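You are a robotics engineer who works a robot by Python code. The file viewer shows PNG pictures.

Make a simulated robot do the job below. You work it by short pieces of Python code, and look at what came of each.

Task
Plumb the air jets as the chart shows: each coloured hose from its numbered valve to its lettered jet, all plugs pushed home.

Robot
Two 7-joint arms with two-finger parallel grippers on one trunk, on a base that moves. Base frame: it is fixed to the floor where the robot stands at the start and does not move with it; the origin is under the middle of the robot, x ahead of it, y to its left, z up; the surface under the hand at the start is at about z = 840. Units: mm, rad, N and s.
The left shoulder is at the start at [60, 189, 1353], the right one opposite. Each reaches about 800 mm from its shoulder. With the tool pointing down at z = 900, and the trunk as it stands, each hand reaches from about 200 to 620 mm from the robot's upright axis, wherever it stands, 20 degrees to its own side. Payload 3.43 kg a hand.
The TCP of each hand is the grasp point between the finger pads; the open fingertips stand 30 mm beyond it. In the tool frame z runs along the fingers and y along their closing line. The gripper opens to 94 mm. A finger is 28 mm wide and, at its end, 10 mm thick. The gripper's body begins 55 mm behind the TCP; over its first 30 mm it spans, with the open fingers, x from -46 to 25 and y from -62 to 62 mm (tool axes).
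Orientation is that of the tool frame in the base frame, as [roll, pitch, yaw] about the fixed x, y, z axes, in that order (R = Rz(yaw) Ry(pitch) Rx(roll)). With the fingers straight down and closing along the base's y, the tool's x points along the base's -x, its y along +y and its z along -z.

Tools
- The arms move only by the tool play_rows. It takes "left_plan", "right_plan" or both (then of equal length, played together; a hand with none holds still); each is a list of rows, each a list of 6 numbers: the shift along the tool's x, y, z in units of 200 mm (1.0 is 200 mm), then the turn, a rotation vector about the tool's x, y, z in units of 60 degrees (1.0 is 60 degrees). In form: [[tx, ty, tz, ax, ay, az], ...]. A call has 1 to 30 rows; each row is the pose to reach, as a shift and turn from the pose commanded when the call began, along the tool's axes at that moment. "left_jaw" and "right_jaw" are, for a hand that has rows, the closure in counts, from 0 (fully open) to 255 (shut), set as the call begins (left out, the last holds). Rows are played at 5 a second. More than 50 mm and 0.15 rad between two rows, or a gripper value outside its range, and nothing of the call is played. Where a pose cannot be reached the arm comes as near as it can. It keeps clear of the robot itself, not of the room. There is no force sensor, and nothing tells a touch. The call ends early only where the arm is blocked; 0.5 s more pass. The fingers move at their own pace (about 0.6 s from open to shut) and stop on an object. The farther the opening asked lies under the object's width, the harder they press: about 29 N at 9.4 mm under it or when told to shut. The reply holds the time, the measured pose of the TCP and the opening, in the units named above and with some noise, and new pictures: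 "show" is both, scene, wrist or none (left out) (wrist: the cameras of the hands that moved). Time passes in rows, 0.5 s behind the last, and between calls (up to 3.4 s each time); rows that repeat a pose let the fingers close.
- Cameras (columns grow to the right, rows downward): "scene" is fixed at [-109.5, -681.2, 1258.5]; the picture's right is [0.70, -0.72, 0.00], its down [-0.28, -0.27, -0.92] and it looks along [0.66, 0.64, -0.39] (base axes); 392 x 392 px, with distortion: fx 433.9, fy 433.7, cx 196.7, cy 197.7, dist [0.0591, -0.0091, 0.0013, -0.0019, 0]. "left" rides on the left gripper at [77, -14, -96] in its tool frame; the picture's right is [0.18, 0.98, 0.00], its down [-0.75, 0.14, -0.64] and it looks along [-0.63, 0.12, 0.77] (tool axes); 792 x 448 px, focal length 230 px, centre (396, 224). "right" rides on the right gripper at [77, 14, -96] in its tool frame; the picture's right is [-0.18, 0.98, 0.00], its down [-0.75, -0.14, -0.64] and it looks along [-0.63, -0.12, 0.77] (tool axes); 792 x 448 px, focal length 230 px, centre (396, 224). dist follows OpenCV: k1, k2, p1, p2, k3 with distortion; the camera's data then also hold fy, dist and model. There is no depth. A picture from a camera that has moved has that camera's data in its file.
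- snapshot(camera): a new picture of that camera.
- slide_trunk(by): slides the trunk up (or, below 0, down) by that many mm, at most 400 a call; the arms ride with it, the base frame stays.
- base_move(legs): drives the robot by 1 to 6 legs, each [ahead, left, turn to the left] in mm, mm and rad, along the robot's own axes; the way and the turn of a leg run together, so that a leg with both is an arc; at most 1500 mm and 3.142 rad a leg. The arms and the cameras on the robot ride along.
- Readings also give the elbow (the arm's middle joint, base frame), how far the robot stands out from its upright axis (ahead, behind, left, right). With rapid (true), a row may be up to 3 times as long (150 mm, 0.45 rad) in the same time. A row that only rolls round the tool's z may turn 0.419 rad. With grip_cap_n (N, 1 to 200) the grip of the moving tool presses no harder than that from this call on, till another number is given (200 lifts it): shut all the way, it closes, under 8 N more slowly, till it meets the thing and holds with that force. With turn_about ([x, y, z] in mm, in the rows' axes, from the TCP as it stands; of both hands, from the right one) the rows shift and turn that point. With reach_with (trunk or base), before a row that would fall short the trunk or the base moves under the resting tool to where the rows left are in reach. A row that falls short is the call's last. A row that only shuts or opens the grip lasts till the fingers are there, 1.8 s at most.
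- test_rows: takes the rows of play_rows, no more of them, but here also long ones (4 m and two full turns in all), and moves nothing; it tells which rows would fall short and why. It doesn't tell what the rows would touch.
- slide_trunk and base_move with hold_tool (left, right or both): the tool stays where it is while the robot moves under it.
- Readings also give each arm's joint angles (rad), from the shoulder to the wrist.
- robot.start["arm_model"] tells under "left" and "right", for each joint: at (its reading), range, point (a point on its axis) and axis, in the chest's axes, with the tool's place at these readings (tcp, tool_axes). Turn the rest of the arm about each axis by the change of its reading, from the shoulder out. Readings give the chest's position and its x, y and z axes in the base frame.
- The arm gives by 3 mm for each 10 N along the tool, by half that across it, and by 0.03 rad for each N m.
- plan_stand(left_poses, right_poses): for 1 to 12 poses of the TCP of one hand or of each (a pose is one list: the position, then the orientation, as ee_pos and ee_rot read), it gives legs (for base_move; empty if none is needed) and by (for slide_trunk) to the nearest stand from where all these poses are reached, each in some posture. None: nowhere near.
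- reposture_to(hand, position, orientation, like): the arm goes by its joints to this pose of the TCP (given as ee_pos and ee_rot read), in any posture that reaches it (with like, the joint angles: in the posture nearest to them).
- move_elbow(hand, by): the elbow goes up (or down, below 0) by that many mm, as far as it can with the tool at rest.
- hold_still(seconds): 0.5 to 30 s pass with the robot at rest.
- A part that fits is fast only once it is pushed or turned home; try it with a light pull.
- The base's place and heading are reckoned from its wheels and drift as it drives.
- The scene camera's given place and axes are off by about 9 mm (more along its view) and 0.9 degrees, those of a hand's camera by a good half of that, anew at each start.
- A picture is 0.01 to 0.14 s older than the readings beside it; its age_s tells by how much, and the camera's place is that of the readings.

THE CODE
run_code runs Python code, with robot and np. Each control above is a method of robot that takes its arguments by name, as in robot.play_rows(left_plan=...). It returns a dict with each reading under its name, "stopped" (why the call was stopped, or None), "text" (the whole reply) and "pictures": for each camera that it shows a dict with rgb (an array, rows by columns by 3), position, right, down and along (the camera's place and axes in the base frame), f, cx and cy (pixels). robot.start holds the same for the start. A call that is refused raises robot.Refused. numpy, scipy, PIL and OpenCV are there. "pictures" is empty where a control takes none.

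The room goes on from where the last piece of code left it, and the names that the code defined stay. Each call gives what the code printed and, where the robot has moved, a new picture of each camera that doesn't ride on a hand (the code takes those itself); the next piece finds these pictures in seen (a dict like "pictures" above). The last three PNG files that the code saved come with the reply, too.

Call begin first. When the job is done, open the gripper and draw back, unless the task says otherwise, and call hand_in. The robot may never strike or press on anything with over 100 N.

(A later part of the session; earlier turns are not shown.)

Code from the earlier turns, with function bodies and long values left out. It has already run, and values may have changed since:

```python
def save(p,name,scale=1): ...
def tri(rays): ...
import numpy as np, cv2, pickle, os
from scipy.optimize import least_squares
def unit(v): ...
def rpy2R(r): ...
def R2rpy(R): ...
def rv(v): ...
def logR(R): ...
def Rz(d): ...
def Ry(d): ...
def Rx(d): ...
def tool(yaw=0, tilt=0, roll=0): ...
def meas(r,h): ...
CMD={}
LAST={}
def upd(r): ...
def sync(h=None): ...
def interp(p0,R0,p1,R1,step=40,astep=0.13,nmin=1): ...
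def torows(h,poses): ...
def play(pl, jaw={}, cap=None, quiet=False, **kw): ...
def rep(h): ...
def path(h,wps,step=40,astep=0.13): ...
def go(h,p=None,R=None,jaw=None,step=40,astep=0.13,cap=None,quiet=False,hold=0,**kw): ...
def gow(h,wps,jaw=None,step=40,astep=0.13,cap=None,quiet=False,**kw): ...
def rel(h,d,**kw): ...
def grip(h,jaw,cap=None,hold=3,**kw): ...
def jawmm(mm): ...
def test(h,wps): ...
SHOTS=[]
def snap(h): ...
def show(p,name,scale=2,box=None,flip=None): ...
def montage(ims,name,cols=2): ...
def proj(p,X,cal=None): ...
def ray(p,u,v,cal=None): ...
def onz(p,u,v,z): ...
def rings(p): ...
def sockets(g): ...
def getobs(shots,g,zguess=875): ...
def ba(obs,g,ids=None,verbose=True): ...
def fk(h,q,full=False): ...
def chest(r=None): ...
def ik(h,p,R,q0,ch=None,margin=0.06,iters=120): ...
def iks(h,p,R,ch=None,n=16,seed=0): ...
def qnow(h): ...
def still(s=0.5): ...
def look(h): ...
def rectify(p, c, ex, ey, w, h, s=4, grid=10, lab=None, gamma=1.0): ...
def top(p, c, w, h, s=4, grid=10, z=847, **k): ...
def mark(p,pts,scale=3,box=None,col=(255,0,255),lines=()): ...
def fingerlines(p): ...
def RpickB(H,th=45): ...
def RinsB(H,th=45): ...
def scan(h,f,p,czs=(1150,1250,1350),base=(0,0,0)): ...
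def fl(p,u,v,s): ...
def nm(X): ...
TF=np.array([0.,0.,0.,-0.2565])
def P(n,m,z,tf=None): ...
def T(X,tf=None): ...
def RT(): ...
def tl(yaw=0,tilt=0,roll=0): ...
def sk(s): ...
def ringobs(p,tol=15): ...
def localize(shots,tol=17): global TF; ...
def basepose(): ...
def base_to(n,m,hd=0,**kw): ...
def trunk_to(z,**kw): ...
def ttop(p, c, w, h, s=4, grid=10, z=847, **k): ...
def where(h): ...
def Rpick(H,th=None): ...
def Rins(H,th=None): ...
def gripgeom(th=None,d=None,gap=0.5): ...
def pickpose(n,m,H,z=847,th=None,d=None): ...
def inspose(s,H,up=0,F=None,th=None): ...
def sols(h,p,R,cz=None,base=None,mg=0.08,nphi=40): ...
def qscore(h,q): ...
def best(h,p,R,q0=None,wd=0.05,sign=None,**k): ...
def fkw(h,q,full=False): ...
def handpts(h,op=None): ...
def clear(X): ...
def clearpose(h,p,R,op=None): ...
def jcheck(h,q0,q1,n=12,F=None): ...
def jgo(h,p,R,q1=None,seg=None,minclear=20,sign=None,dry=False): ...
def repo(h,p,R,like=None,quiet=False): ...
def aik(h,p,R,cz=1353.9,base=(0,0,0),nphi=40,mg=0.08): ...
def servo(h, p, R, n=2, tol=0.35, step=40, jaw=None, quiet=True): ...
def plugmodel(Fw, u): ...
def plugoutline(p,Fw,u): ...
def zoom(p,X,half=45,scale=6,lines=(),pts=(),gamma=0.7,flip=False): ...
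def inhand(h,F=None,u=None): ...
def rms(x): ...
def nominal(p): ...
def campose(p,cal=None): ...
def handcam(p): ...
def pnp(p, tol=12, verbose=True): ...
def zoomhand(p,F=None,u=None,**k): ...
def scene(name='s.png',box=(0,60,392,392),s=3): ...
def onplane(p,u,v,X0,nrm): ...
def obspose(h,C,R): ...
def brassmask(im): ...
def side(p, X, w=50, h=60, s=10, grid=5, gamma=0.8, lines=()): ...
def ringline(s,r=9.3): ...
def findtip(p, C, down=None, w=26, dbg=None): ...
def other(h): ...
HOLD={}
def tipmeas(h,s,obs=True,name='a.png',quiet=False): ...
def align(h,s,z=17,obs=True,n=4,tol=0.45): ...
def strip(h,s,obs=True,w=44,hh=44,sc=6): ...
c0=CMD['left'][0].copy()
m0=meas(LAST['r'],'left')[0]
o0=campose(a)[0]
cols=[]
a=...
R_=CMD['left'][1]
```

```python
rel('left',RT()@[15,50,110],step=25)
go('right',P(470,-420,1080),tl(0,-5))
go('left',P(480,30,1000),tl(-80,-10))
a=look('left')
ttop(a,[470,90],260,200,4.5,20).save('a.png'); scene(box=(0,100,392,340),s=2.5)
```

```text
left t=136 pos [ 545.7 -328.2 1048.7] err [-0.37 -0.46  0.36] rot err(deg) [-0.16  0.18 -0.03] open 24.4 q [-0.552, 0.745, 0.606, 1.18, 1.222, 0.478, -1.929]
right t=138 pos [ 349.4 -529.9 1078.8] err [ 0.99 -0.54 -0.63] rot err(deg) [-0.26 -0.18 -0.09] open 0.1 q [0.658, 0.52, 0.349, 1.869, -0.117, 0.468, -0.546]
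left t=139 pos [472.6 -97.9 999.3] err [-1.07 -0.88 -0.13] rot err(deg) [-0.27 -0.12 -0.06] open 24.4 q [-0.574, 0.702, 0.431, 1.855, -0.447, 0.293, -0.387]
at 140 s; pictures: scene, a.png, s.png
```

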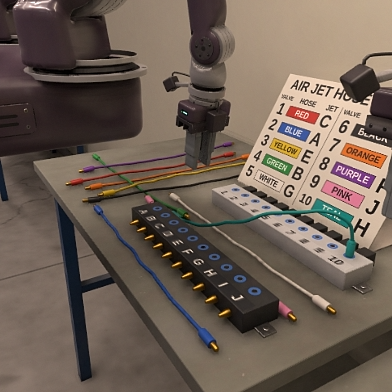

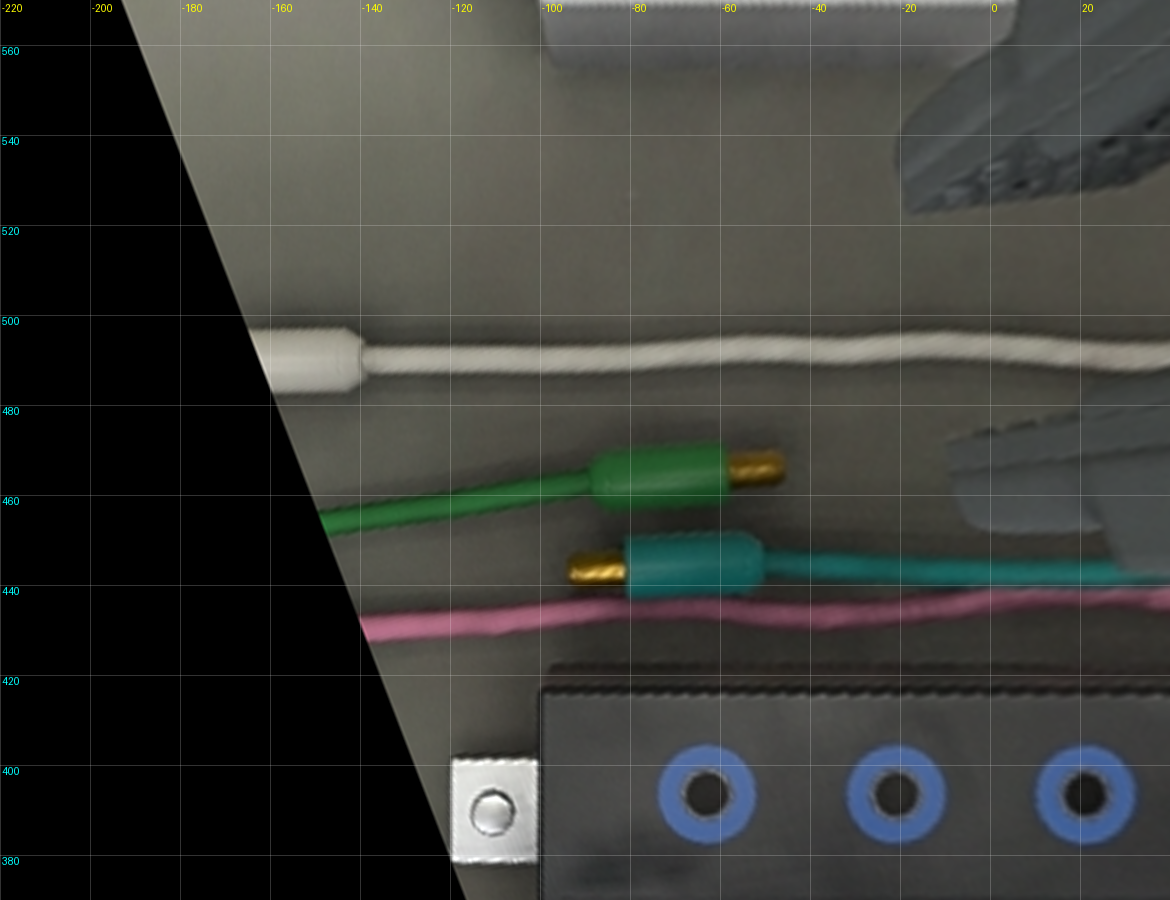

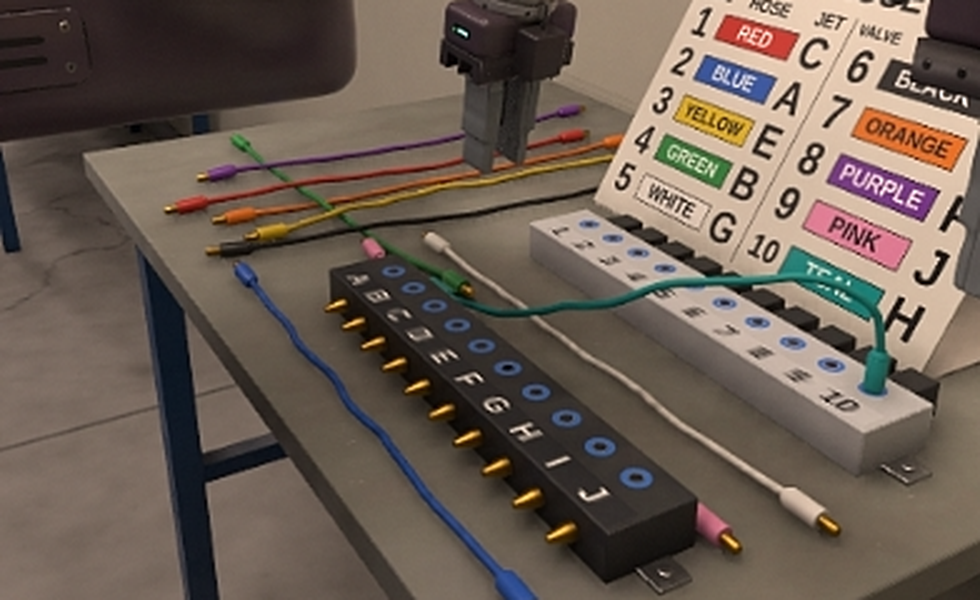

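```python
go('left',P(490,-90,1030),tl(-80,-10),jaw=0)
a=pnp(look('left')); b=pnp(snap('right'))
go('left',P(540,-30,1030),tl(-20,-5)); b=pnp(look('left'))
lib13=r'''
COL={'teal':(165,195),'pink':(315,350),'purple':(262,295),'orange':(15,32),'yellow':(42,58),'green':(115,150),'blue':(208,232),'red':(352,368)}
def cmask(p,c):
    hsv=cv2.cvtColor(p['rgb'].astype(np.float32)/255,cv2.COLOR_RGB2HSV); H,S,V=hsv[...,0],hsv[...,1],hsv[...,2]
    if c=='black': return (V<0.17)
    if c=='white': return (V>0.55)&(S<0.2)
    lo,hi=COL[c]; return ((H-lo)%360<=hi-lo)&(S>(0.25 if c=='pink' else 0.4))&(V>0.08)
def trace(views,c,start,dirn,step=12,n=40):
    # follow a hose in 3D through two or more views (table coords in and out)
    from scipy.ndimage import distance_transform_edt as edt, map_coordinates as mc
    D=[]
    for p in views:
        m=cv2.resize(cmask(p,c).astype(np.float32),None,fx=2,fy=2)>0.5; D.append((edt(~m)-edt(m))/2)
    def cost(X):
        e=0
        for p,d in zip(views,D):
            uv=proj(p,X)*2-0.5; e=e+np.minimum(mc(d,[uv[:,1],uv[:,0]],order=1,cval=6),6)
        return e
    X=P(*start); d=RT()@unit(dirn); out=[T(X)]; rng=np.random.default_rng(0)
    for i in range(n):
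        ds=d+rng.normal(size=(1500,3))*0.3; ds/=np.linalg.norm(ds,axis=1)[:,None]
        e=cost(X+step*ds)+0.5*cost(X+2*step*ds)+4*(1-ds@d)+5*((X+step*ds)[:,2]<842.5+TF[2]); j=e.argmin()
        if cost(X[None]+step*ds[j])[0]>5: break
        d=ds[j]; X=X+step*d; out.append(T(X))
    return np.array(out)
'''
open('lib13.py','w').write(lib13); exec(lib13)
tr=trace([a,b],'teal',(445,50,846),(0,-1,0)); print(tr.round(0))
ttop(a,[490,-30],300,180,4,20).save('a.png')
```

```text
left t=141 pos [ 451.9 -216.9 1028.4] err [-0.61 -1.33 -1.03] rot err(deg) [-0.18  0.28 -0.1 ] open 93.9 q [-0.801, 0.824, 0.253, 1.613, -0.166, 0.6, -0.452]
pnp left rings [18, 17, 16, 14, 13, 12, 4, 11, 3, 10, 2] shift [0.83 0.13 0.69] [ 0.04  0.05 -0.  ] rms px 0.10
pnp right rings [18, 17, 15, 14, 13, 12, 11, 9, 8] shift [-0.59 -1.22  1.85] [-0.03  0.06  0.07] rms px 0.15
left t=144 pos [ 515.  -170.4 1029. ] err [-1.24  0.02 -0.43] rot err(deg) [0.   0.26 0.09] open 93.9 q [-0.546, 0.785, 0.288, 1.63, 0.038, 0.522, 0.162]
pnp left rings [15, 14, 13, 12, 11, 9] shift [ 0.02 -0.48 -0.85] [-0.04 -0.03 -0.05] rms px 0.05
[[ 445.   50.  846.]
 [ 444.   38.  845.]
 [ 443.   26.  845.]
 [ 442.   14.  845.]
 [ 442.    2.  846.]
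 [ 442.   -9.  850.]
 [ 443.  -20.  855.]
 [ 444.  -32.  858.]
 [ 445.  -42.  864.]
 [ 446.  -52.  870.]
 [ 447.  -62.  878.]
 [ 449.  -69.  887.]
 [ 451.  -75.  897.]
 [ 454.  -82.  907.]
 [ 456.  -86.  918.]
 [ 458.  -91.  928.]
 [ 461. -100.  935.]
 [ 464. -112.  938.]
 [ 467. -123.  938.]
 [ 470. -135.  935.]
 [ 474. -146.  934.]
 [ 478. -157.  933.]
 [ 482. -168.  931.]
 [ 487. -179.  930.]
 [ 493. -190.  931.]
 [ 499. -200.  933.]
 [ 505. -209.  936.]
 [ 509. -219.  931.]
 [ 513. -229.  925.]
 [ 514. -238.  917.]
 [ 516. -247.  909.]
 [ 517. -255.  900.]
 [ 516. -261.  890.]
 [ 515. -266.  879.]
 [ 514. -272.  869.]
 [ 512. -277.  858.]
 [ 510. -281.  847.]
 [ 514. -292.  843.]
 [ 520. -302.  843.]
 [ 527. -312.  843.]
 [ 533. -323.  843.]]
at 144 s; pictures: scene, a.png
```

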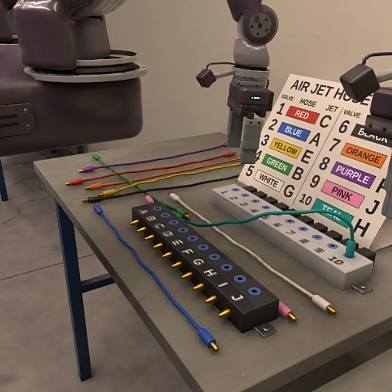

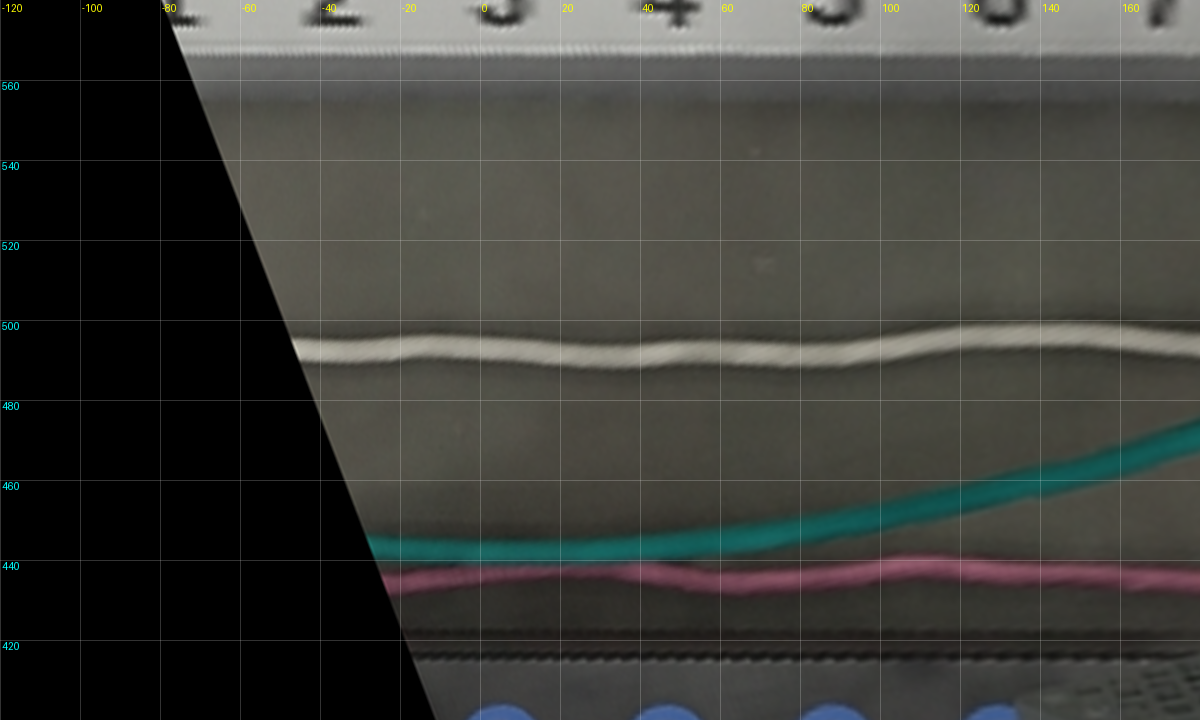

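```python
ps=SHOTS[[i for i,p_ in enumerate(SHOTS) if p_['cam']=='scene'][0]]
px=np.array([(472,625),(496,645),(521,667),(548,690),(577,715),(609,741),(643,770),(680,802),(720,836),(763,873),(707,569),(735,586),(765,603),(797,622),(833,642),(870,663),(908,686),(951,711),(997,738),(1047,767)])/3
SKT=np.array([[400.8,64.9-36.95*i,877.5] for i in range(10)]+[[601.0,64.5-36.95*i,877.5] for i in range(10)])
o0,R0=nominal(ps); Rt=Rz(np.degrees(-0.2565)); o0=Rt.T@o0; R0=Rt.T@R0; q=dict(ps)
def res(x):
    q['fix']=(o0+x[:3],rv(x[3:])@R0,ps['f']); return np.r_[(proj(q,SKT)-px).ravel()/0.3,x[:3]/10,x[3:]/0.016]
s=least_squares(res,np.zeros(6),x_scale=[1,1,1,.002,.002,.002]); res(s.x); SC=q['fix']; print(s.x,np.abs(res(s.x)[:-6]).max()*0.3)
def snapscene():
    p=snap('scene'); p['fix']=(P(*SC[0]),RT()@SC[1],SC[2]); return p
sc=snapscene()
tr=trace([a,sc],'teal',(445,50,846),(0,-1,0),n=30); print(tr.round(0).tolist())
mark(sc,[P(*t) for t in tr],5,(140,160,380,270)).save('a.png')
```

```text
[-13.64   0.78  10.1   -0.01   0.01   0.01] 0.279601965789368
[[445.0, 50.0, 846.0]]
at 144 s; pictures: a.png
```

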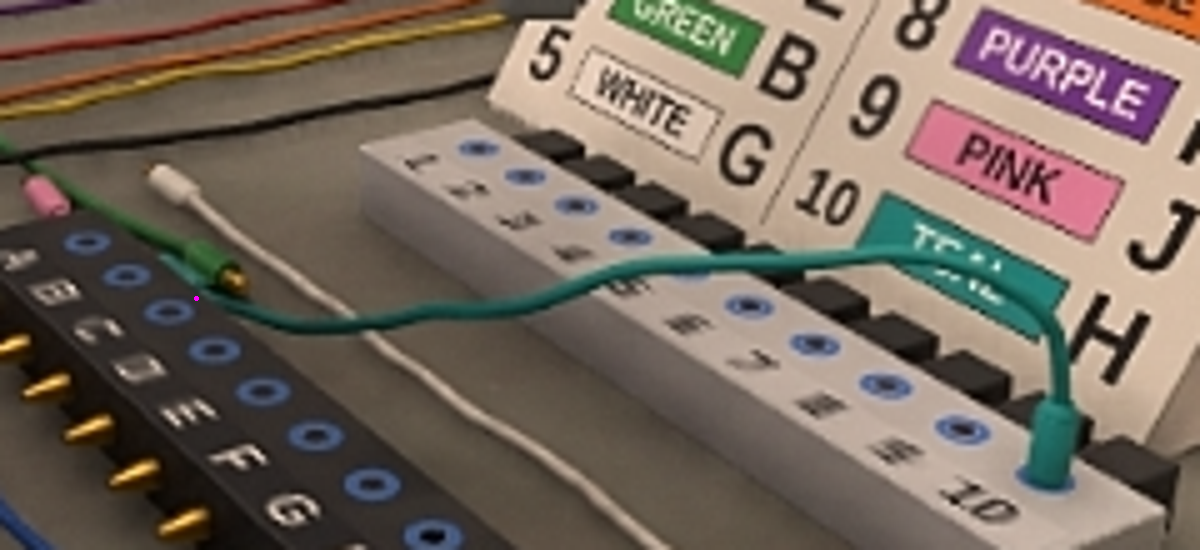

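```python
from scipy.ndimage import distance_transform_edt as edt, map_coordinates as mc
def depthon(p,X0,views,c,zr=(842,1000)):
    o=campose(p)[0]; d=P(*X0)-o; zs=np.arange(*zr,0.5)+TF[2]; X=o+np.outer((zs-o[2])/d[2],d); out=[]
    for v in views:
        m=cv2.resize(cmask(v,c).astype(np.float32),None,fx=2,fy=2)>0.5; D=(edt(~m)-edt(m))/2; uv=proj(v,X)*2-0.5
        e=mc(D,[uv[:,1],uv[:,0]],order=1,cval=50); j=e.argmin(); out.append((T(X[j]).round(1).tolist(),round(float(e[j]),1)))
    return out
for X0 in [(443,0,847),(443,-40,847),(445,-65,847),(451,-100,847),(460,-140,847),(470,-170,847)]: print(depthon(a,X0,[sc,b],'teal'))
```

```text
[([444.3, -2.0, 862.0], -0.7), ([446.5, -5.5, 887.5], -4.5)]
[([445.2, -39.9, 872.0], 0.2), ([444.8, -39.9, 867.5], -4.2)]
[([447.7, -61.8, 881.5], 0.4), ([447.6, -62.0, 880.0], -4.7)]
[([453.8, -89.6, 895.5], -1.0), ([454.5, -87.2, 906.5], -4.7)]
[([461.7, -117.7, 910.0], -1.0), ([462.0, -113.1, 923.0], -4.4)]
[([469.4, -137.6, 917.5], -1.2), ([469.2, -123.6, 948.0], -4.5)]
at 144 s; pictures: none, as the robot has not moved
```

```python
Rv=tl(-88,0)
go('left',P(448,-35,950),Rv,jaw=jawmm(22))
a=pnp(look('left')); print(depthon(a,(445,-30,869),[snapscene()],'teal'))
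ia=ttop(a,[450,-10],120,80,5,10,z=869)
go('left',P(448,-35,862+30),Rv,step=12,hold=1)
a=look('left'); ib=zoom(handcam(a),np.array([0,0,30.]),60,4)
montage([ia,ib],'a.png')
```

```text
left t=147 pos [ 425.  -151.9  947.3] err [-1.05 -0.28 -2.13] rot err(deg) [-0.05 -0.2  -0.22] open 22.6 q [-0.719, 0.81, 0.508, 1.778, -0.023, 0.042, -0.799]
pnp left rings [16, 15, 14, 13, 4, 12, 3, 11, 2, 10, 1] shift [ 0.1  -1.1  -0.63] [-0.04 -0.1  -0.01] rms px 0.26
[([444.8, -29.2, 871.0], 0.5)]
left t=149 pos [ 425.3 -152.5  890.3] err [-0.75 -0.88 -1.13] rot err(deg) [ 0.05 -0.04 -0.11] open 22.6 q [-0.717, 1.066, 0.393, 1.719, 0.0, -0.037, -0.82]
at 149 s; pictures: scene, a.png
```

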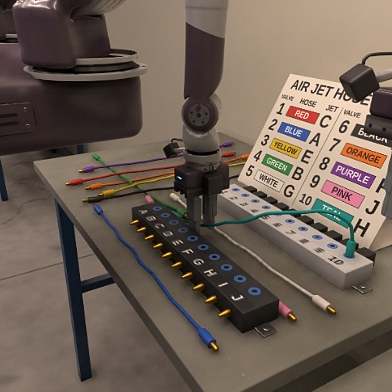

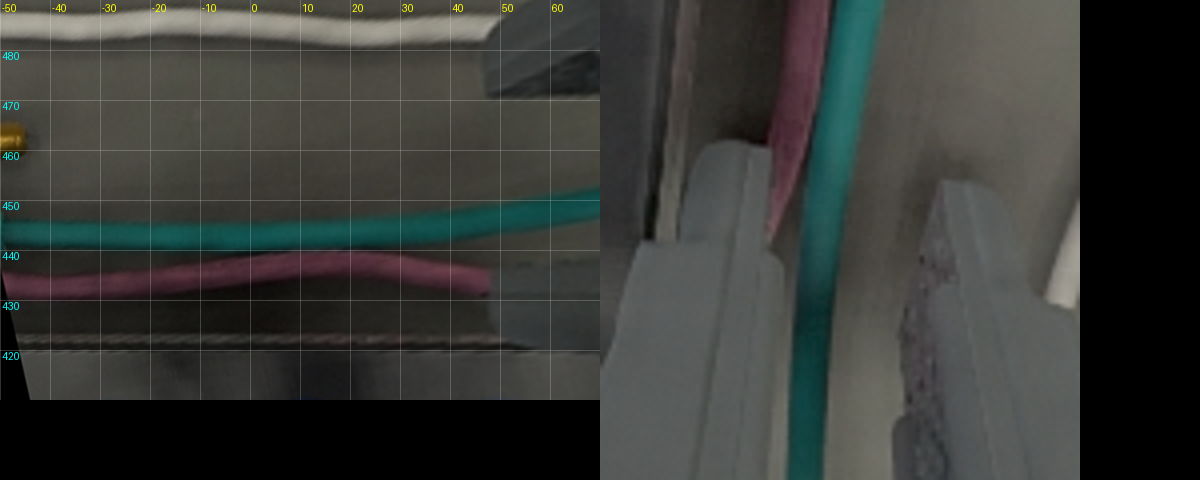

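```python
grip('left',255,cap=15,hold=5)
rel('left',[0,0,70],step=12)
ims=[show(snapscene(),'a.png',3,(100,120,392,290))]
go('left',P(530,10,960),tl(-88,0),step=15)
ims.append(show(snapscene(),'a.png',3,(100,120,392,290))); montage(ims,'a.png',1)
a=look('left'); show(a,'b.png',1.2)
```

```text
left t=151 pos [ 424.8 -152.7  890.4] err [-1.25 -1.08 -1.03] rot err(deg) [ 0.04 -0.1   0.01] open 5.6 q [-0.719, 1.065, 0.394, 1.719, 0.016, -0.04, -0.833]
left t=153 pos [ 424.7 -152.4  959.8] err [-1.35 -0.78 -1.63] rot err(deg) [0.01 0.03 0.12] open 5.6 q [-0.719, 0.84, 0.394, 1.868, -0.007, 0.038, -0.812]
left t=155 pos [ 515.9 -130.8  957.7] err [-0.95 -1.6  -1.73] rot err(deg) [0.06 0.02 0.01] open 5.6 q [-0.478, 0.911, 0.328, 1.726, 0.002, 0.173, -1.061]
at 156 s; pictures: scene, a.png, b.png
```

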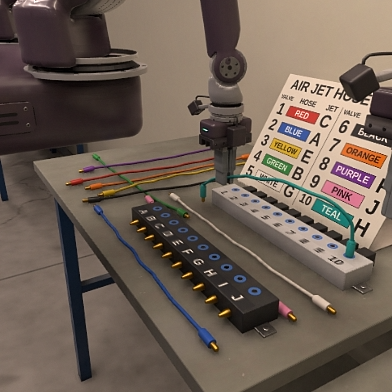

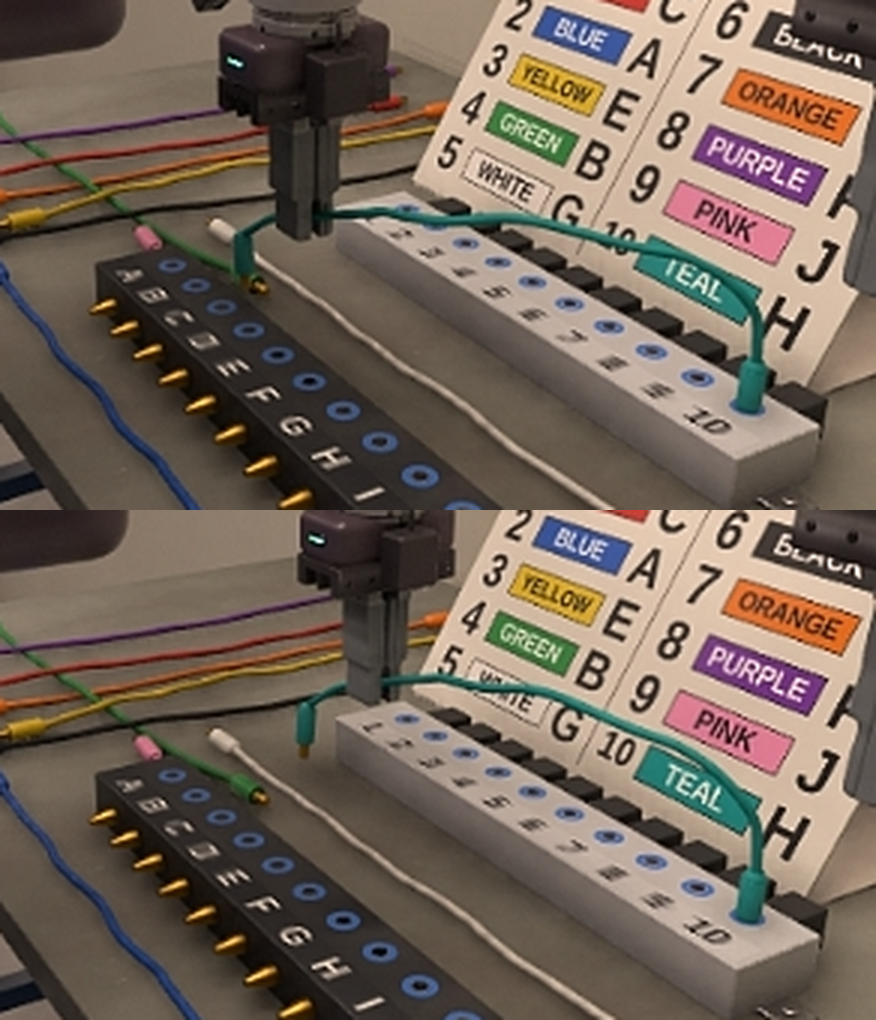

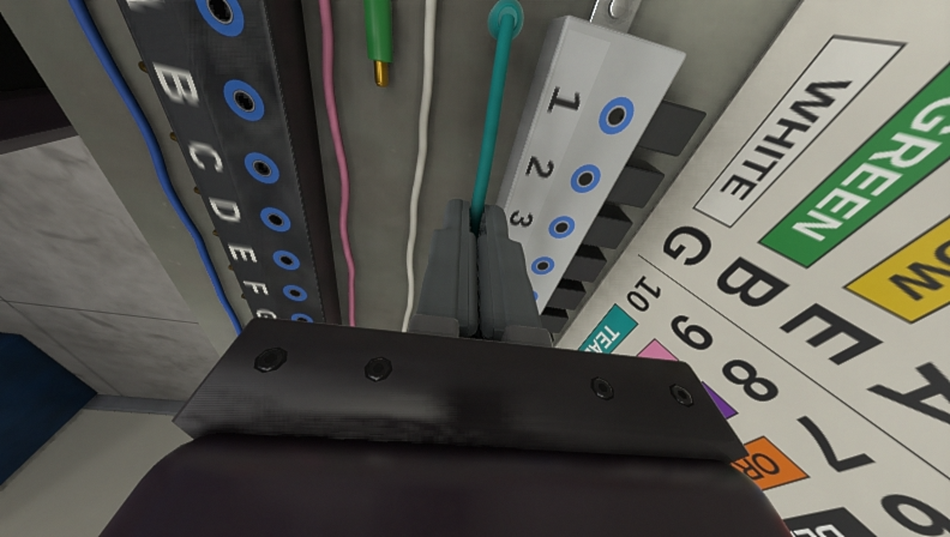

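```python
wps=[(P(530,35,950),tl(-88,-30)),(P(530,45,885),tl(-88,-30))]
print(test('left',wps),[{k:round(v) for k,v in clearpose('left',*w).items()} for w in wps])
gow('left',wps,step=10,astep=0.08)
a=look('left'); montage([show(snapscene(),'a.png',3,(100,120,392,290)),show(a,'a.png',1.1)],'a.png',1)
```

```text
every row is in reach [{'table': 77, 'jets': 103, 'valves': 39, 'tubs': 379, 'wall': 320, 'chart': 147}, {'table': 12, 'jets': 58, 'valves': 13, 'tubs': 355, 'wall': 320, 'chart': 118}]
left t=159 pos [524.7 -97.2 885. ] err [-1.14 -1.83  0.57] rot err(deg) [-0.07  0.1  -0.18] open 5.6 q [-0.623, 1.264, 0.335, 1.304, -0.672, 0.689, -0.297]
at 160 s; pictures: scene, a.png
```

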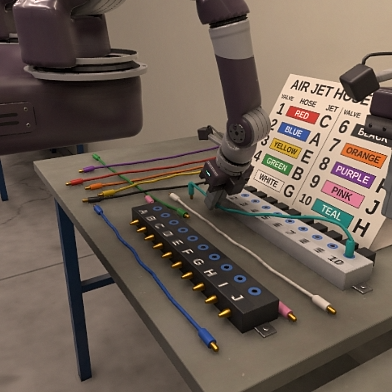

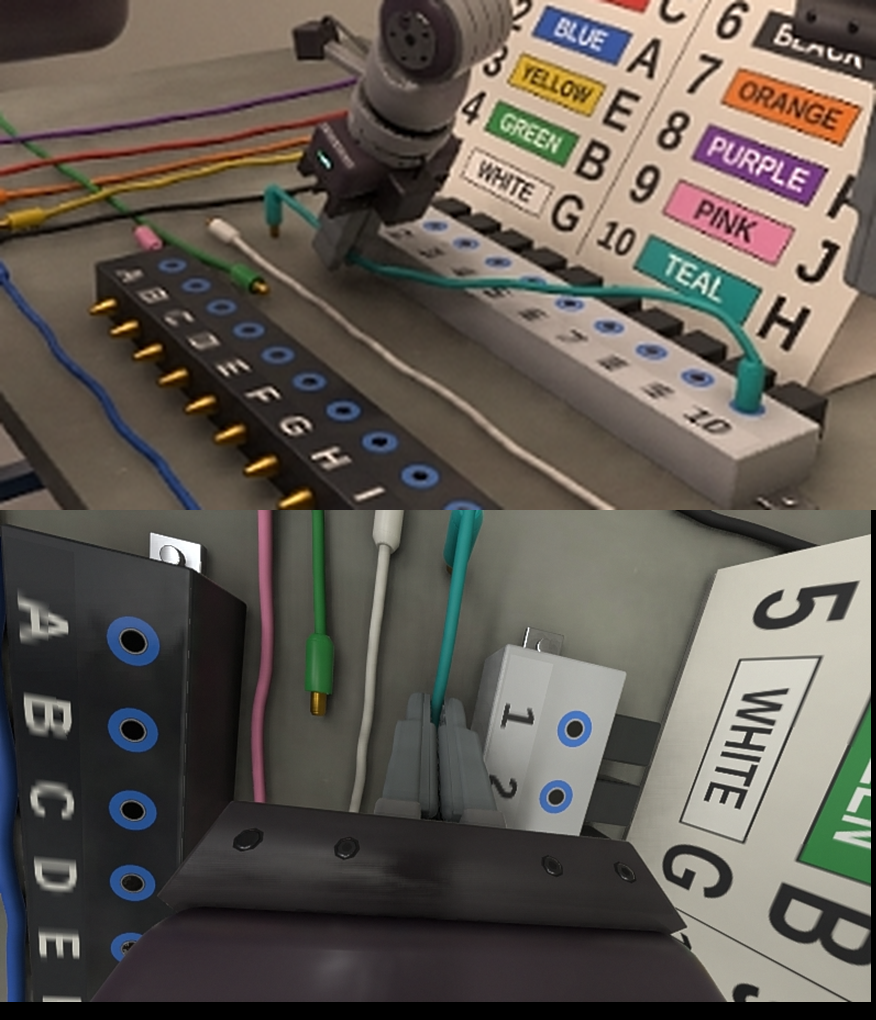

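```python
gow('left',[(P(528,30,878),tl(-88,0)),(P(528,22,876),tl(-88,8))],step=6,astep=0.08)
a=look('left'); montage([show(snapscene(),'a.png',3,(100,120,392,290)),ttop(a,[520,110],200,100,4,20)],'a.png',1)
```

```text
left t=162 pos [ 517.4 -118.6  874. ] err [-0.6  -1.51 -1.43] rot err(deg) [ 0.06  0.08 -0.06] open 5.6 q [-0.379, 0.841, 0.965, 1.147, 0.777, 0.183, -1.923]
at 163 s; pictures: scene, a.png
```

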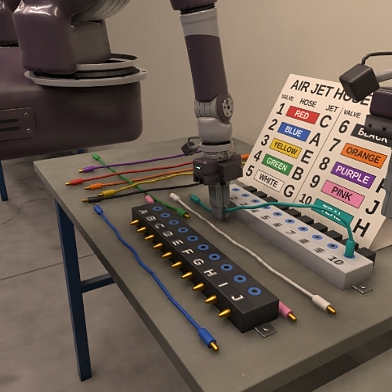

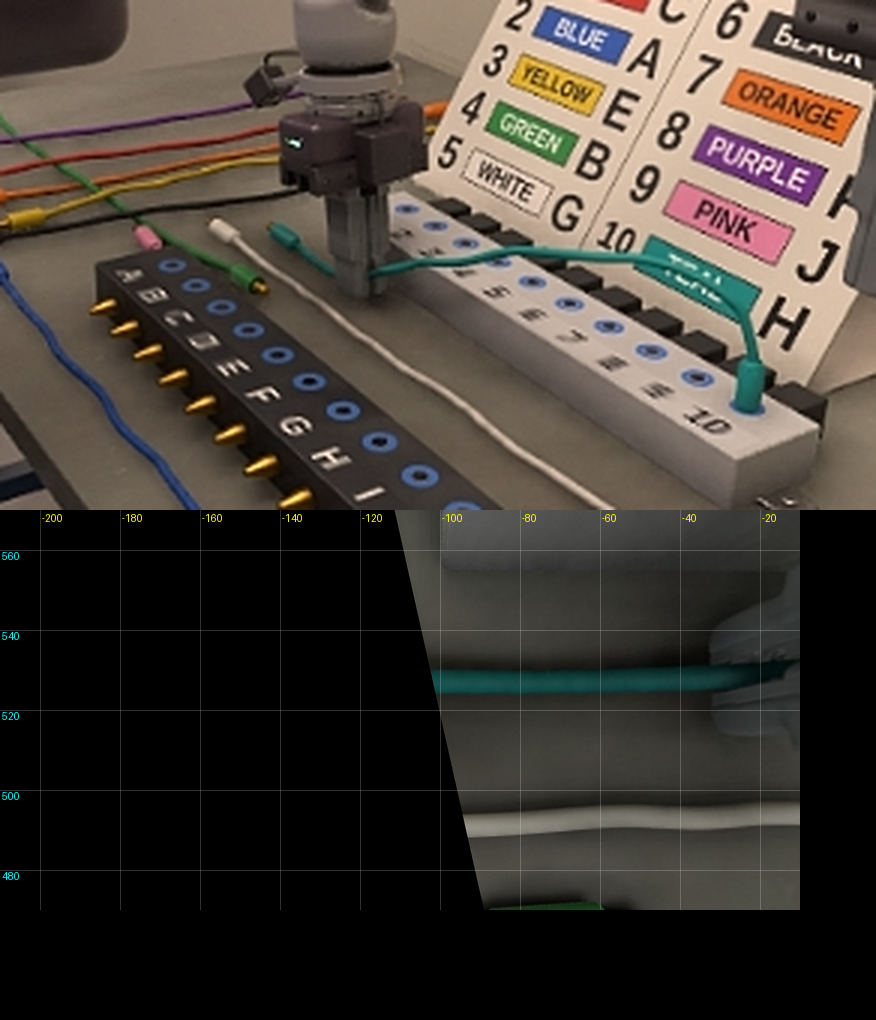

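```python
grip('left',jawmm(15),cap=200,hold=3)
rel('left',[0,0,60],step=15)
go('left',P(520,90,1000),tl(-80,0))
a=pnp(look('left')); ttop(a,[520,120],140,100,6,10).save('a.png')
def fmt(h,q): return 'None' if q is None else '%s s=%.2f'%(q,qscore(h,q))
for base in [(0,-10),(-40,-10),(40,-10),(0,80)]:
  for cz in (1250,1330):
    print(base,cz,'pick',fmt('right',best('right',*pickpose(528,135,90,th=46),cz=cz,base=base,wd=0)))
    for H in (-20,0,20): print('     ins',H,fmt('right',best('right',*inspose('H',H,th=46),cz=cz,base=base,wd=0,sign=-1)))
```

```text
left t=164 pos [ 517.4 -119.   874.3] err [-0.6  -1.91 -1.13] rot err(deg) [ 0.12  0.12 -0.07] open 15.6 q [-0.38, 0.845, 0.956, 1.154, 0.77, 0.185, -1.913]
left t=166 pos [ 517.1 -119.6  935.6] err [-0.9  -2.51  0.17] rot err(deg) [ 0.12  0.12 -0.07] open 15.6 q [-0.384, 0.668, 0.883, 1.374, 0.674, 0.206, -1.812]
left t=167 pos [528.3 -50.7 999.2] err [ 0.56 -1.39 -0.23] rot err(deg) [-0.33  0.12 -0.15] open 15.6 q [-0.272, 0.646, 0.48, 1.859, 0.04, 0.155, -1.168]
pnp left rings [10, 2, 1, 0] shift [-0.53 -0.79 -0.62] [ 0.03 -0.   -0.03] rms px 0.08
(0, -10) 1250 pick [-0.32  1.35  0.51  0.61 -1.97 -0.8  -2.16] s=0.40
     ins -20 [-0.34  0.62  1.11  1.73  0.55 -1.07  0.23] s=0.40
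     ins 0 [-0.03  0.61  1.16  1.77  0.02 -1.19  0.01] s=0.40
     ins 20 [ 0.3   0.6   1.14  1.72 -0.51 -1.08 -0.22] s=0.40
(0, -10) 1330 pick [-0.32  1.83  0.15  0.42 -2.03 -0.82 -2.08] s=0.39
     ins -20 [-0.34  0.89  1.21  1.37  0.55 -1.07  0.23] s=0.40
     ins 0 [-0.03  0.89  1.24  1.4   0.02 -1.19  0.01] s=0.40
     ins 20 [ 0.3   0.88  1.23  1.35 -0.51 -1.08 -0.22] s=0.40
(-40, -10) 1250 pick [-0.3   1.7  -0.04  0.67 -2.09 -0.87 -2.01] s=0.40
     ins -20 [-0.28  0.51  1.25  1.51  0.57 -0.91  0.09] s=0.40
     ins 0 [-0.02  0.62  1.1   1.69  0.02 -1.06  0.01] s=0.40
     ins 20 [ 0.24  0.61  1.1   1.63 -0.51 -0.97 -0.13] s=0.40
(-40, -10) 1330 pick None
     ins -20 [-0.28  0.88  1.19  1.26  0.54 -0.96  0.14] s=0.40
     ins 0 [-0.02  0.88  1.2   1.32  0.02 -1.06  0.01] s=0.40
     ins 20 [ 0.24  0.87  1.21  1.25 -0.51 -0.97 -0.13] s=0.40
(40, -10) 1250 pick [-0.35  1.13  0.88  0.53 -1.89 -0.76 -2.24] s=0.40
     ins -20 [-0.43  0.63  1.16  1.81  0.58 -1.16  0.34] s=0.40
     ins 0 [-0.03  0.5   1.37  1.73  0.03 -1.26  0.02] s=0.29
     ins 20 [ 0.37  0.61  1.19  1.8  -0.54 -1.18 -0.32] s=0.40
(40, -10) 1330 pick [-0.35  1.56  0.46  0.58 -1.82 -0.74 -2.34] s=0.40
     ins -20 [-0.43  0.92  1.22  1.45  0.58 -1.16  0.34] s=0.40
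     ins 0 [-0.03  0.82  1.44  1.34  0.03 -1.26  0.02] s=0.22
     ins 20 [ 0.37  0.91  1.25  1.44 -0.54 -1.18 -0.32] s=0.40
(0, 80) 1250 pick [-0.14  1.2   0.81  0.45 -2.07 -0.9  -2.23] s=0.40
     ins -20 [ 0.15  0.57  1.2   1.7   0.16 -1.12  0.07] s=0.40
     ins 0 [ 0.47  0.61  1.12  1.73 -0.37 -1.1  -0.16] s=0.40
     ins 20 [ 0.68  0.52  1.23  1.52 -0.93 -0.87 -0.14] s=0.40
(0, 80) 1330 pick [-0.14  1.66  0.32  0.55 -2.02 -0.87 -2.31] s=0.40
     ins -20 [ 0.15  0.95  1.12  1.46  0.16 -1.19  0.08] s=0.40
     ins 0 [ 0.47  0.89  1.21  1.36 -0.37 -1.1  -0.16] s=0.40
     ins 20 [ 0.68  0.89  1.17  1.27 -0.89 -0.91 -0.21] s=0.40
at 168 s; pictures: scene, a.png
```

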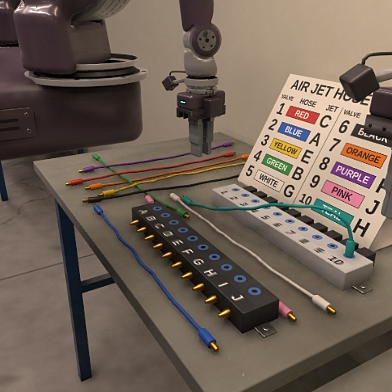

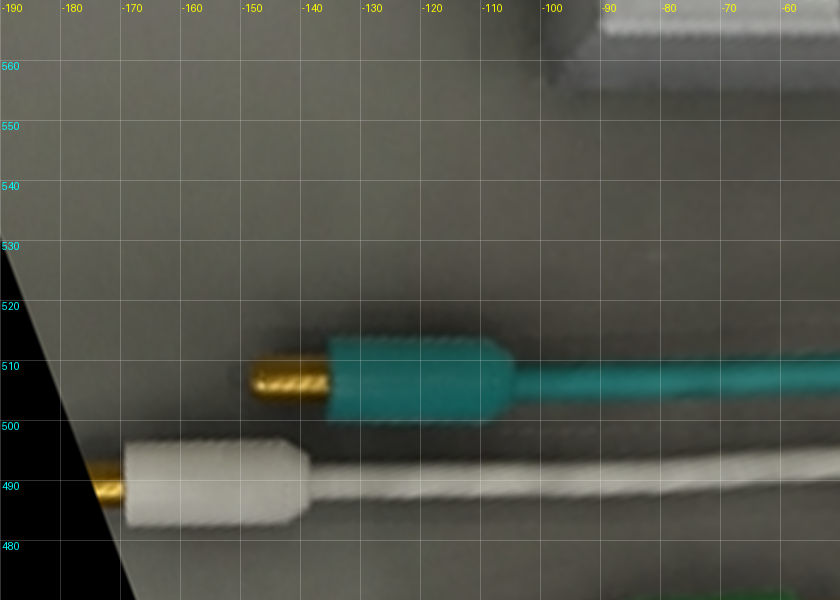

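```python
lib14=r'''
def handpts(h,op=None):
    s=-1 if h=='left' else 1; w=(LAST['r'][h+'_opening'] if op is None else op)/2
    pts=[[x,y,30] for x in(-14,14) for y in(-w-11,w+11)]+[[x,y,z] for x in(-16,16) for y in(-w-21,w+21) for z in (8,-15)]+[[x,y,z] for x in(-46,25) for y in(-62,0,62) for z in(-55,-85,-115)]
    pts+=[[77+a,14*s+b,-96+c] for a,c in((25,0),(-25,0),(0,25),(0,-25)) for b in(-22,22)]+[[-72,y,z] for y in (-25,25) for z in (-85,-125)]
    pts+=[[48*np.cos(a),48*np.sin(a),z] for a in np.arange(0,6.2,0.785) for z in(-150,-205,-245)]
    return np.array(pts,float)
def cl(h,p,R,op=None): 
    c=clearpose(h,p,R,op); return {k:round(float(v)) for k,v in c.items() if v<60}
def relocal():
    a=look('left'); b=snap('right'); localize([a,b]); return a,b
'''
open('lib14.py','w').write(lib14); exec(lib14)
go('left',P(560,300,1080),tl(-40,0),quiet=True)
go('right',P(560,-250,1100),tl(0,-5),quiet=True)
base_to(25,20); relocal()
p,R_=pickpose(507,135,90,th=50); print(cl('right',p,R_,24),cl('right',p+RT()@[12,0,0],R_,24))
grip('right',jawmm(26),hold=0,quiet=True)
jgo('right',p+[0,0,60],R_,sign=-1)
a=pnp(look('right')); ttop(a,[505,125],100,80,7,10).save('a.png')
```

```text
base [22.07 21.82  0.16] None
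TF [0.9075, -0.697, -0.2116, -0.2606] shift [-1.34  1.66  0.36] n [0, 17] rms 0.33
{'table': 0, 'jets': 24, 'valves': 5} {'table': 0, 'jets': 36, 'valves': 4}
jgo [ 0.14  0.54  0.25  1.85 -0.03  0.59 -0.11] -> [-0.31  1.19  0.4   1.14 -1.77 -0.67 -2.49] {'table': 60, 'jets': 61, 'valves': 34, 'tubs': 236, 'wall': 258, 'chart': 108}
right t=181 pos [517.5 -32.2 932.1] err [ 0.3   0.09 -0.17] rot err(deg) [-0.07 -0.01 -0.09] open 26.1 q [-0.316, 1.154, 0.49, 1.072, -1.782, -0.672, -2.466]
pnp right rings [10] shift [ 1.57 -1.18  0.74] [-0.08 -0.08 -0.01] rms px 0.02
at 182 s; pictures: scene, a.png
```

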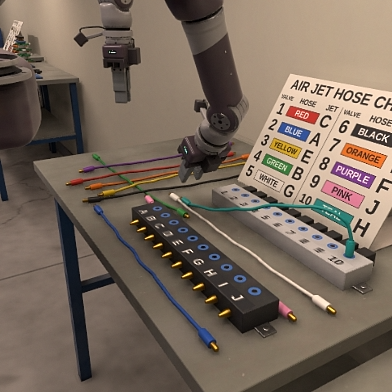

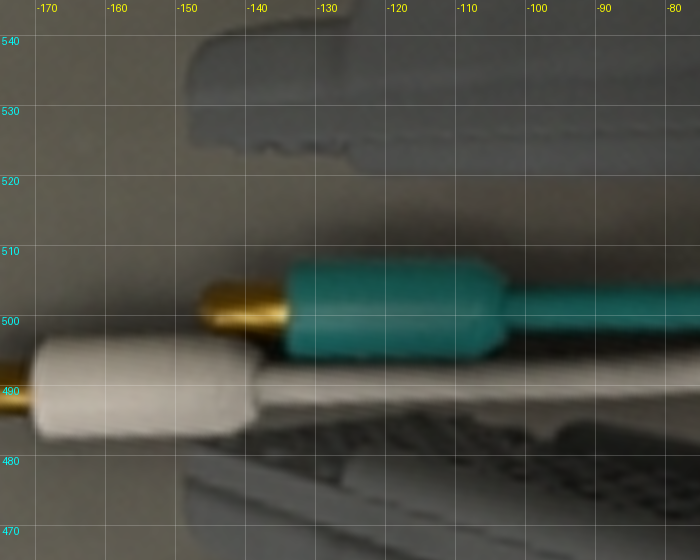

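```python
HOLD.clear(); HOLD['th']=50
p,R_=pickpose(501,134,90,th=50)
go('right',p+[0,0,25],R_,jaw=jawmm(22),step=15,quiet=True)
go('right',p+[0,0,8],R_,step=6,hold=1)
a=look('right')
p,R_=pickpose(518.5,134,90,th=50)
go('right',p+[0,0,8],R_,step=4,hold=1)
b=look('right')
montage([ttop(s,[510,120],80,70,6,10) for s in (a,b)],'a.png')
```

```text
right t=184 pos [511.8 -30.4 879.8] err [ 0.66  1.31 -0.47] rot err(deg) [ 0.07  0.05 -0.13] open 21.9 q [-0.319, 1.354, 0.401, 0.995, -1.737, -0.667, -2.519]
right t=186 pos [528.2 -35.8 879.2] err [ 0.15  0.42 -1.07] rot err(deg) [ 0.07  0.05 -0.13] open 21.9 q [-0.305, 1.415, 0.333, 0.942, -1.82, -0.684, -2.428]
at 186 s; pictures: scene, a.png
```

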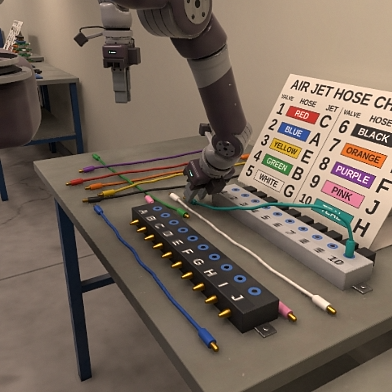

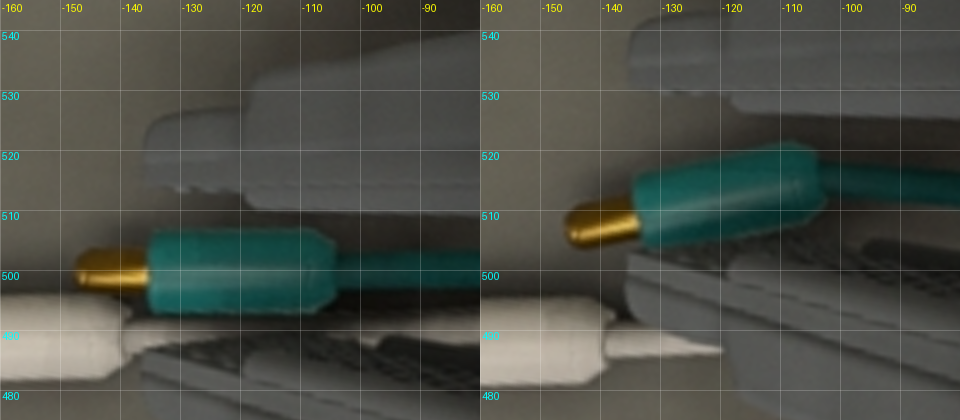

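```python
go('right',p+[0,0,0.3],R_,step=3,hold=1)
a=look('right')
grip('right',255,cap=200,hold=4)
b=look('right')
rel('right',[0,0,50],step=12); c=look('right')
F,u,_=gripgeom(50)
montage([zoomhand(s,F,u,scale=4) for s in (a,b,c)],'a.png',3)
```

```text
right t=188 pos [528.3 -36.7 873.4] err [ 0.25 -0.48  0.83] rot err(deg) [ 0.04 -0.04 -0.21] open 21.9 q [-0.305, 1.442, 0.33, 0.923, -1.817, -0.684, -2.431]
right t=190 pos [528.3 -36.1 872.5] err [ 0.25  0.12 -0.07] rot err(deg) [-0.01  0.21 -0.13] open 12.5 q [-0.307, 1.442, 0.328, 0.922, -1.82, -0.684, -2.426]
right t=192 pos [527.4 -35.1 923.8] err [-0.65  1.12  1.23] rot err(deg) [-0.01  0.21 -0.13] open 12.5 q [-0.307, 1.253, 0.379, 1.065, -1.815, -0.682, -2.433]
at 192 s; pictures: scene, a.png
```

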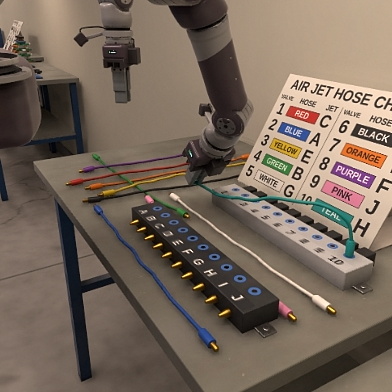

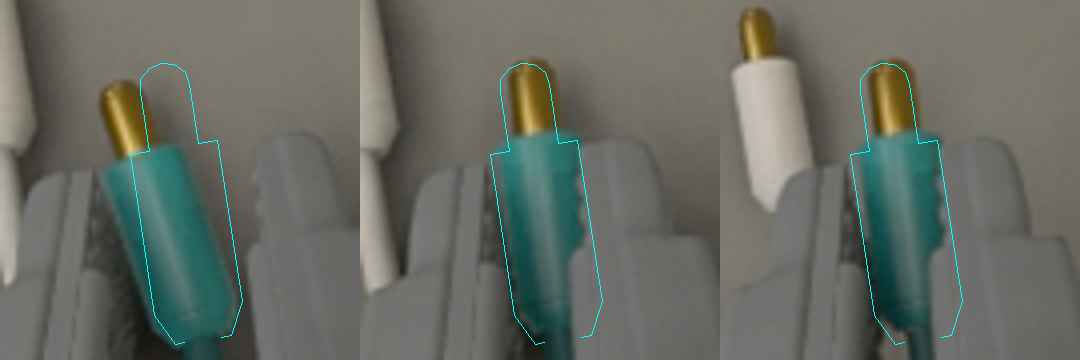

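```python
go('right',P(480,0,1000),None,step=25)
p,R_=inspose('H',0,110,th=50); p=p+RT()@[10,60,0]
q1=best('right',p,R_,sign=-1); mn,tr=jcheck('right',qnow('right'),q1); d=np.linalg.norm(tr-[601,-268,910],axis=1); print(tr.round().tolist(),d.round())
if d.max()<370:
    jgo('right',p,R_,q1)
    p,R_=inspose('H',0,45,th=50); go('right',p,R_,step=20)
scene(box=(0,60,392,340),s=2.5)
```

```text
right t=194 pos [ 463.6 -125.  1000.3] err [-1.1  -0.63  0.51] rot err(deg) [ 0.04 -0.04  0.02] open 12.5 q [-0.089, 0.836, 0.559, 1.431, -1.845, -0.728, -2.663]
[[478.0, -0.0, 1002.0], [465.0, 15.0, 1007.0], [456.0, 26.0, 1013.0], [450.0, 33.0, 1017.0], [446.0, 34.0, 1021.0], [444.0, 30.0, 1022.0], [442.0, 21.0, 1022.0], [439.0, 6.0, 1020.0], [434.0, -14.0, 1018.0], [427.0, -39.0, 1016.0], [416.0, -68.0, 1015.0], [401.0, -100.0, 1016.0], [383.0, -135.0, 1020.0]] [308. 329. 344. 353. 357. 355. 348. 337. 323. 307. 292. 281. 278.]
jgo [-0.09  0.84  0.56  1.43 -1.84 -0.73 -2.66] -> [-0.23  0.51  1.06  2.03  0.18 -1.32  0.11] {'table': 130, 'jets': 100, 'valves': 109, 'tubs': 270, 'wall': 371, 'chart': 213}
right t=198 pos [ 340.1 -229.3 1019.9] err [ 1.34 -0.09  0.1 ] rot err(deg) [-0.06 -0.12  0.03] open 12.4 q [-0.223, 0.494, 1.037, 2.063, 0.176, -1.319, 0.101]
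right t=201 pos [ 313.2 -284.4  953.7] err [-0.44  0.21 -1.1 ] rot err(deg) [ 0.09 -0.16  0.04] open 12.4 q [0.194, 0.745, 1.136, 1.81, -0.152, -1.417, -0.099]
at 201 s; pictures: scene, s.png
```

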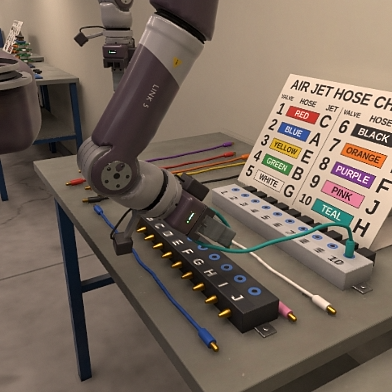

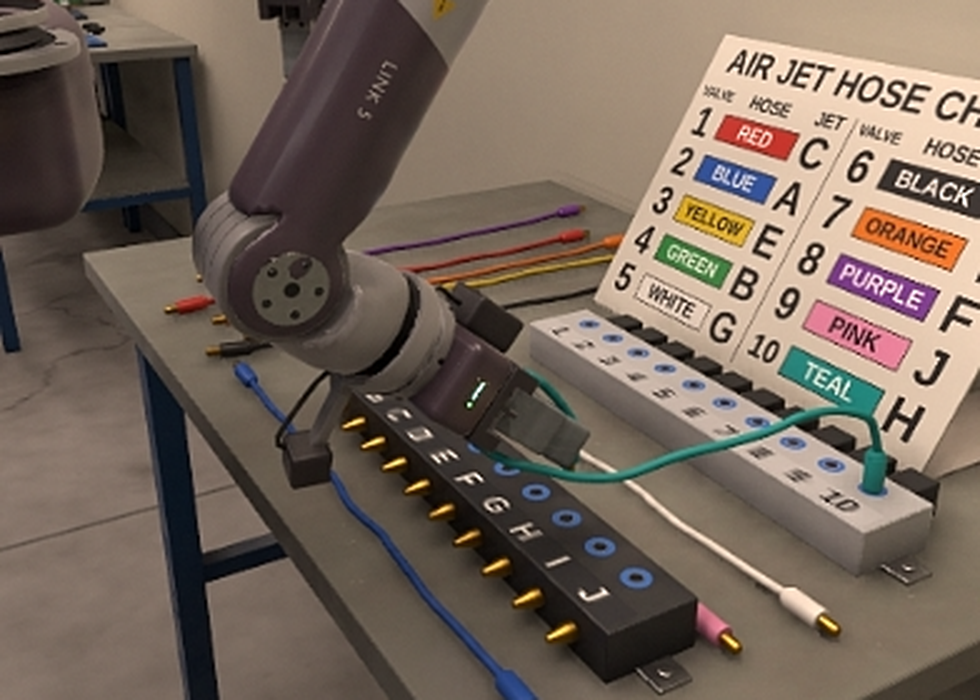

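```python
ims=[]
go('right',P(390,-170,1080),tl(0,30),step=20); ims.append(show(snapscene(),'a.png',2,(40,40,392,300)))
go('right',P(340,-150,1120),tl(0,25),step=20); ims.append(show(snapscene(),'a.png',2,(40,40,392,300)))
ims.append(show(snap('right'),'a.png',0.88,flip=1)); montage(ims,'a.png',2)
```

```text
right t=203 pos [ 335.9 -266.1 1079. ] err [ 1.96 -0.66 -0.79] rot err(deg) [ 0.23  0.15 -0.01] open 12.4 q [0.012, 0.215, 0.661, 2.293, -0.012, -0.552, 0.003]
STOPPED: stopped in row 4 (right hand): the arm was blocked; the commanded pose is now the measured one
Traceback (most recent call last):
  File "code44", line 4, in <module>
    go('right',P(340,-150,1120),tl(0,25),step=20); ims.append(show(snapscene(),'a.png',2,(40,40,392,300)))
    ~~^^^^^^^^^^^^^^^^^^^^^^^^^^^^^^^^^^^^^^^^^^^
RuntimeError: stopped: stopped in row 4 (right hand): the arm was blocked; the commanded pose is now the measured one
at 204 s; pictures: scene, a.png
```

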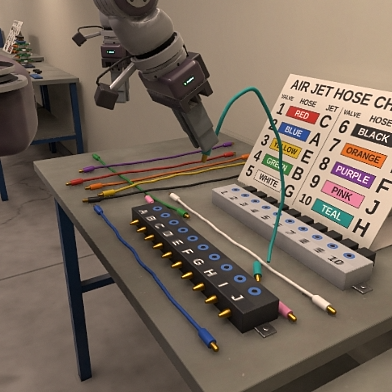

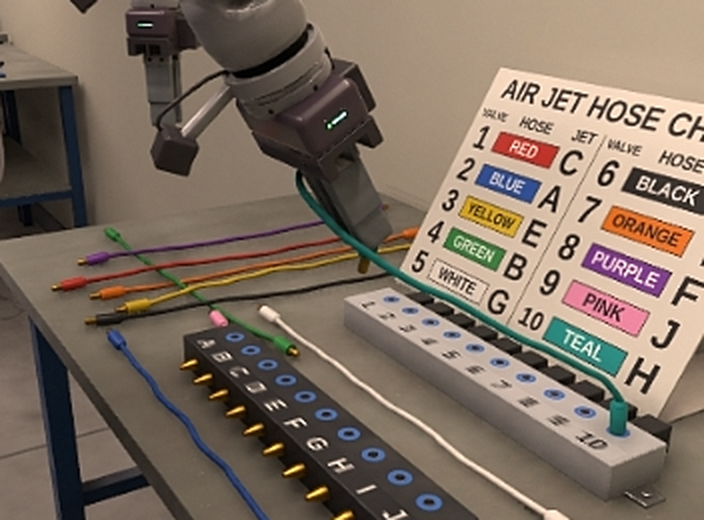

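```python
still(2); rep('right'); print(where('right'),LAST['r']['text'][:300])
a=snap('right'); sc=snapscene()
F,u,_=gripgeom(50)
montage([show(sc,'a.png',2.6,(100,40,392,340)),zoomhand(a,F,u,scale=6)],'a.png'); show(a,'b.png',1.5,flip=1)
```

```text
right t=208 pos [ 321.1 -250.5 1100.9] err [ 3.6 -1.8 -0.2] rot err(deg) [ 0.05 -0.01 -0.03] open 12.4 q [-0.031, 0.12, 0.597, 2.409, -0.005, -0.503, 0.014]
[ 373.74 -158.87 1101.11] time_s: 207.6
left_ee_pos: [511.6, 204.0, 1077.6]
left_ee_rot: [-3.137, 0.002, 2.183]
left_opening: 15.6
left_joint angles: [0.323, 0.546, 0.309, 1.819, 0.01, 0.469, -1.033]
left_elbow: [355.2, 196.4, 1509.6]
right_ee_pos: [321.1, -250.5, 1100.9]
right_ee_rot: [3.135, 0.515, 2.902]
right_opening: 12
at 208 s; pictures: scene, a.png, b.png
```

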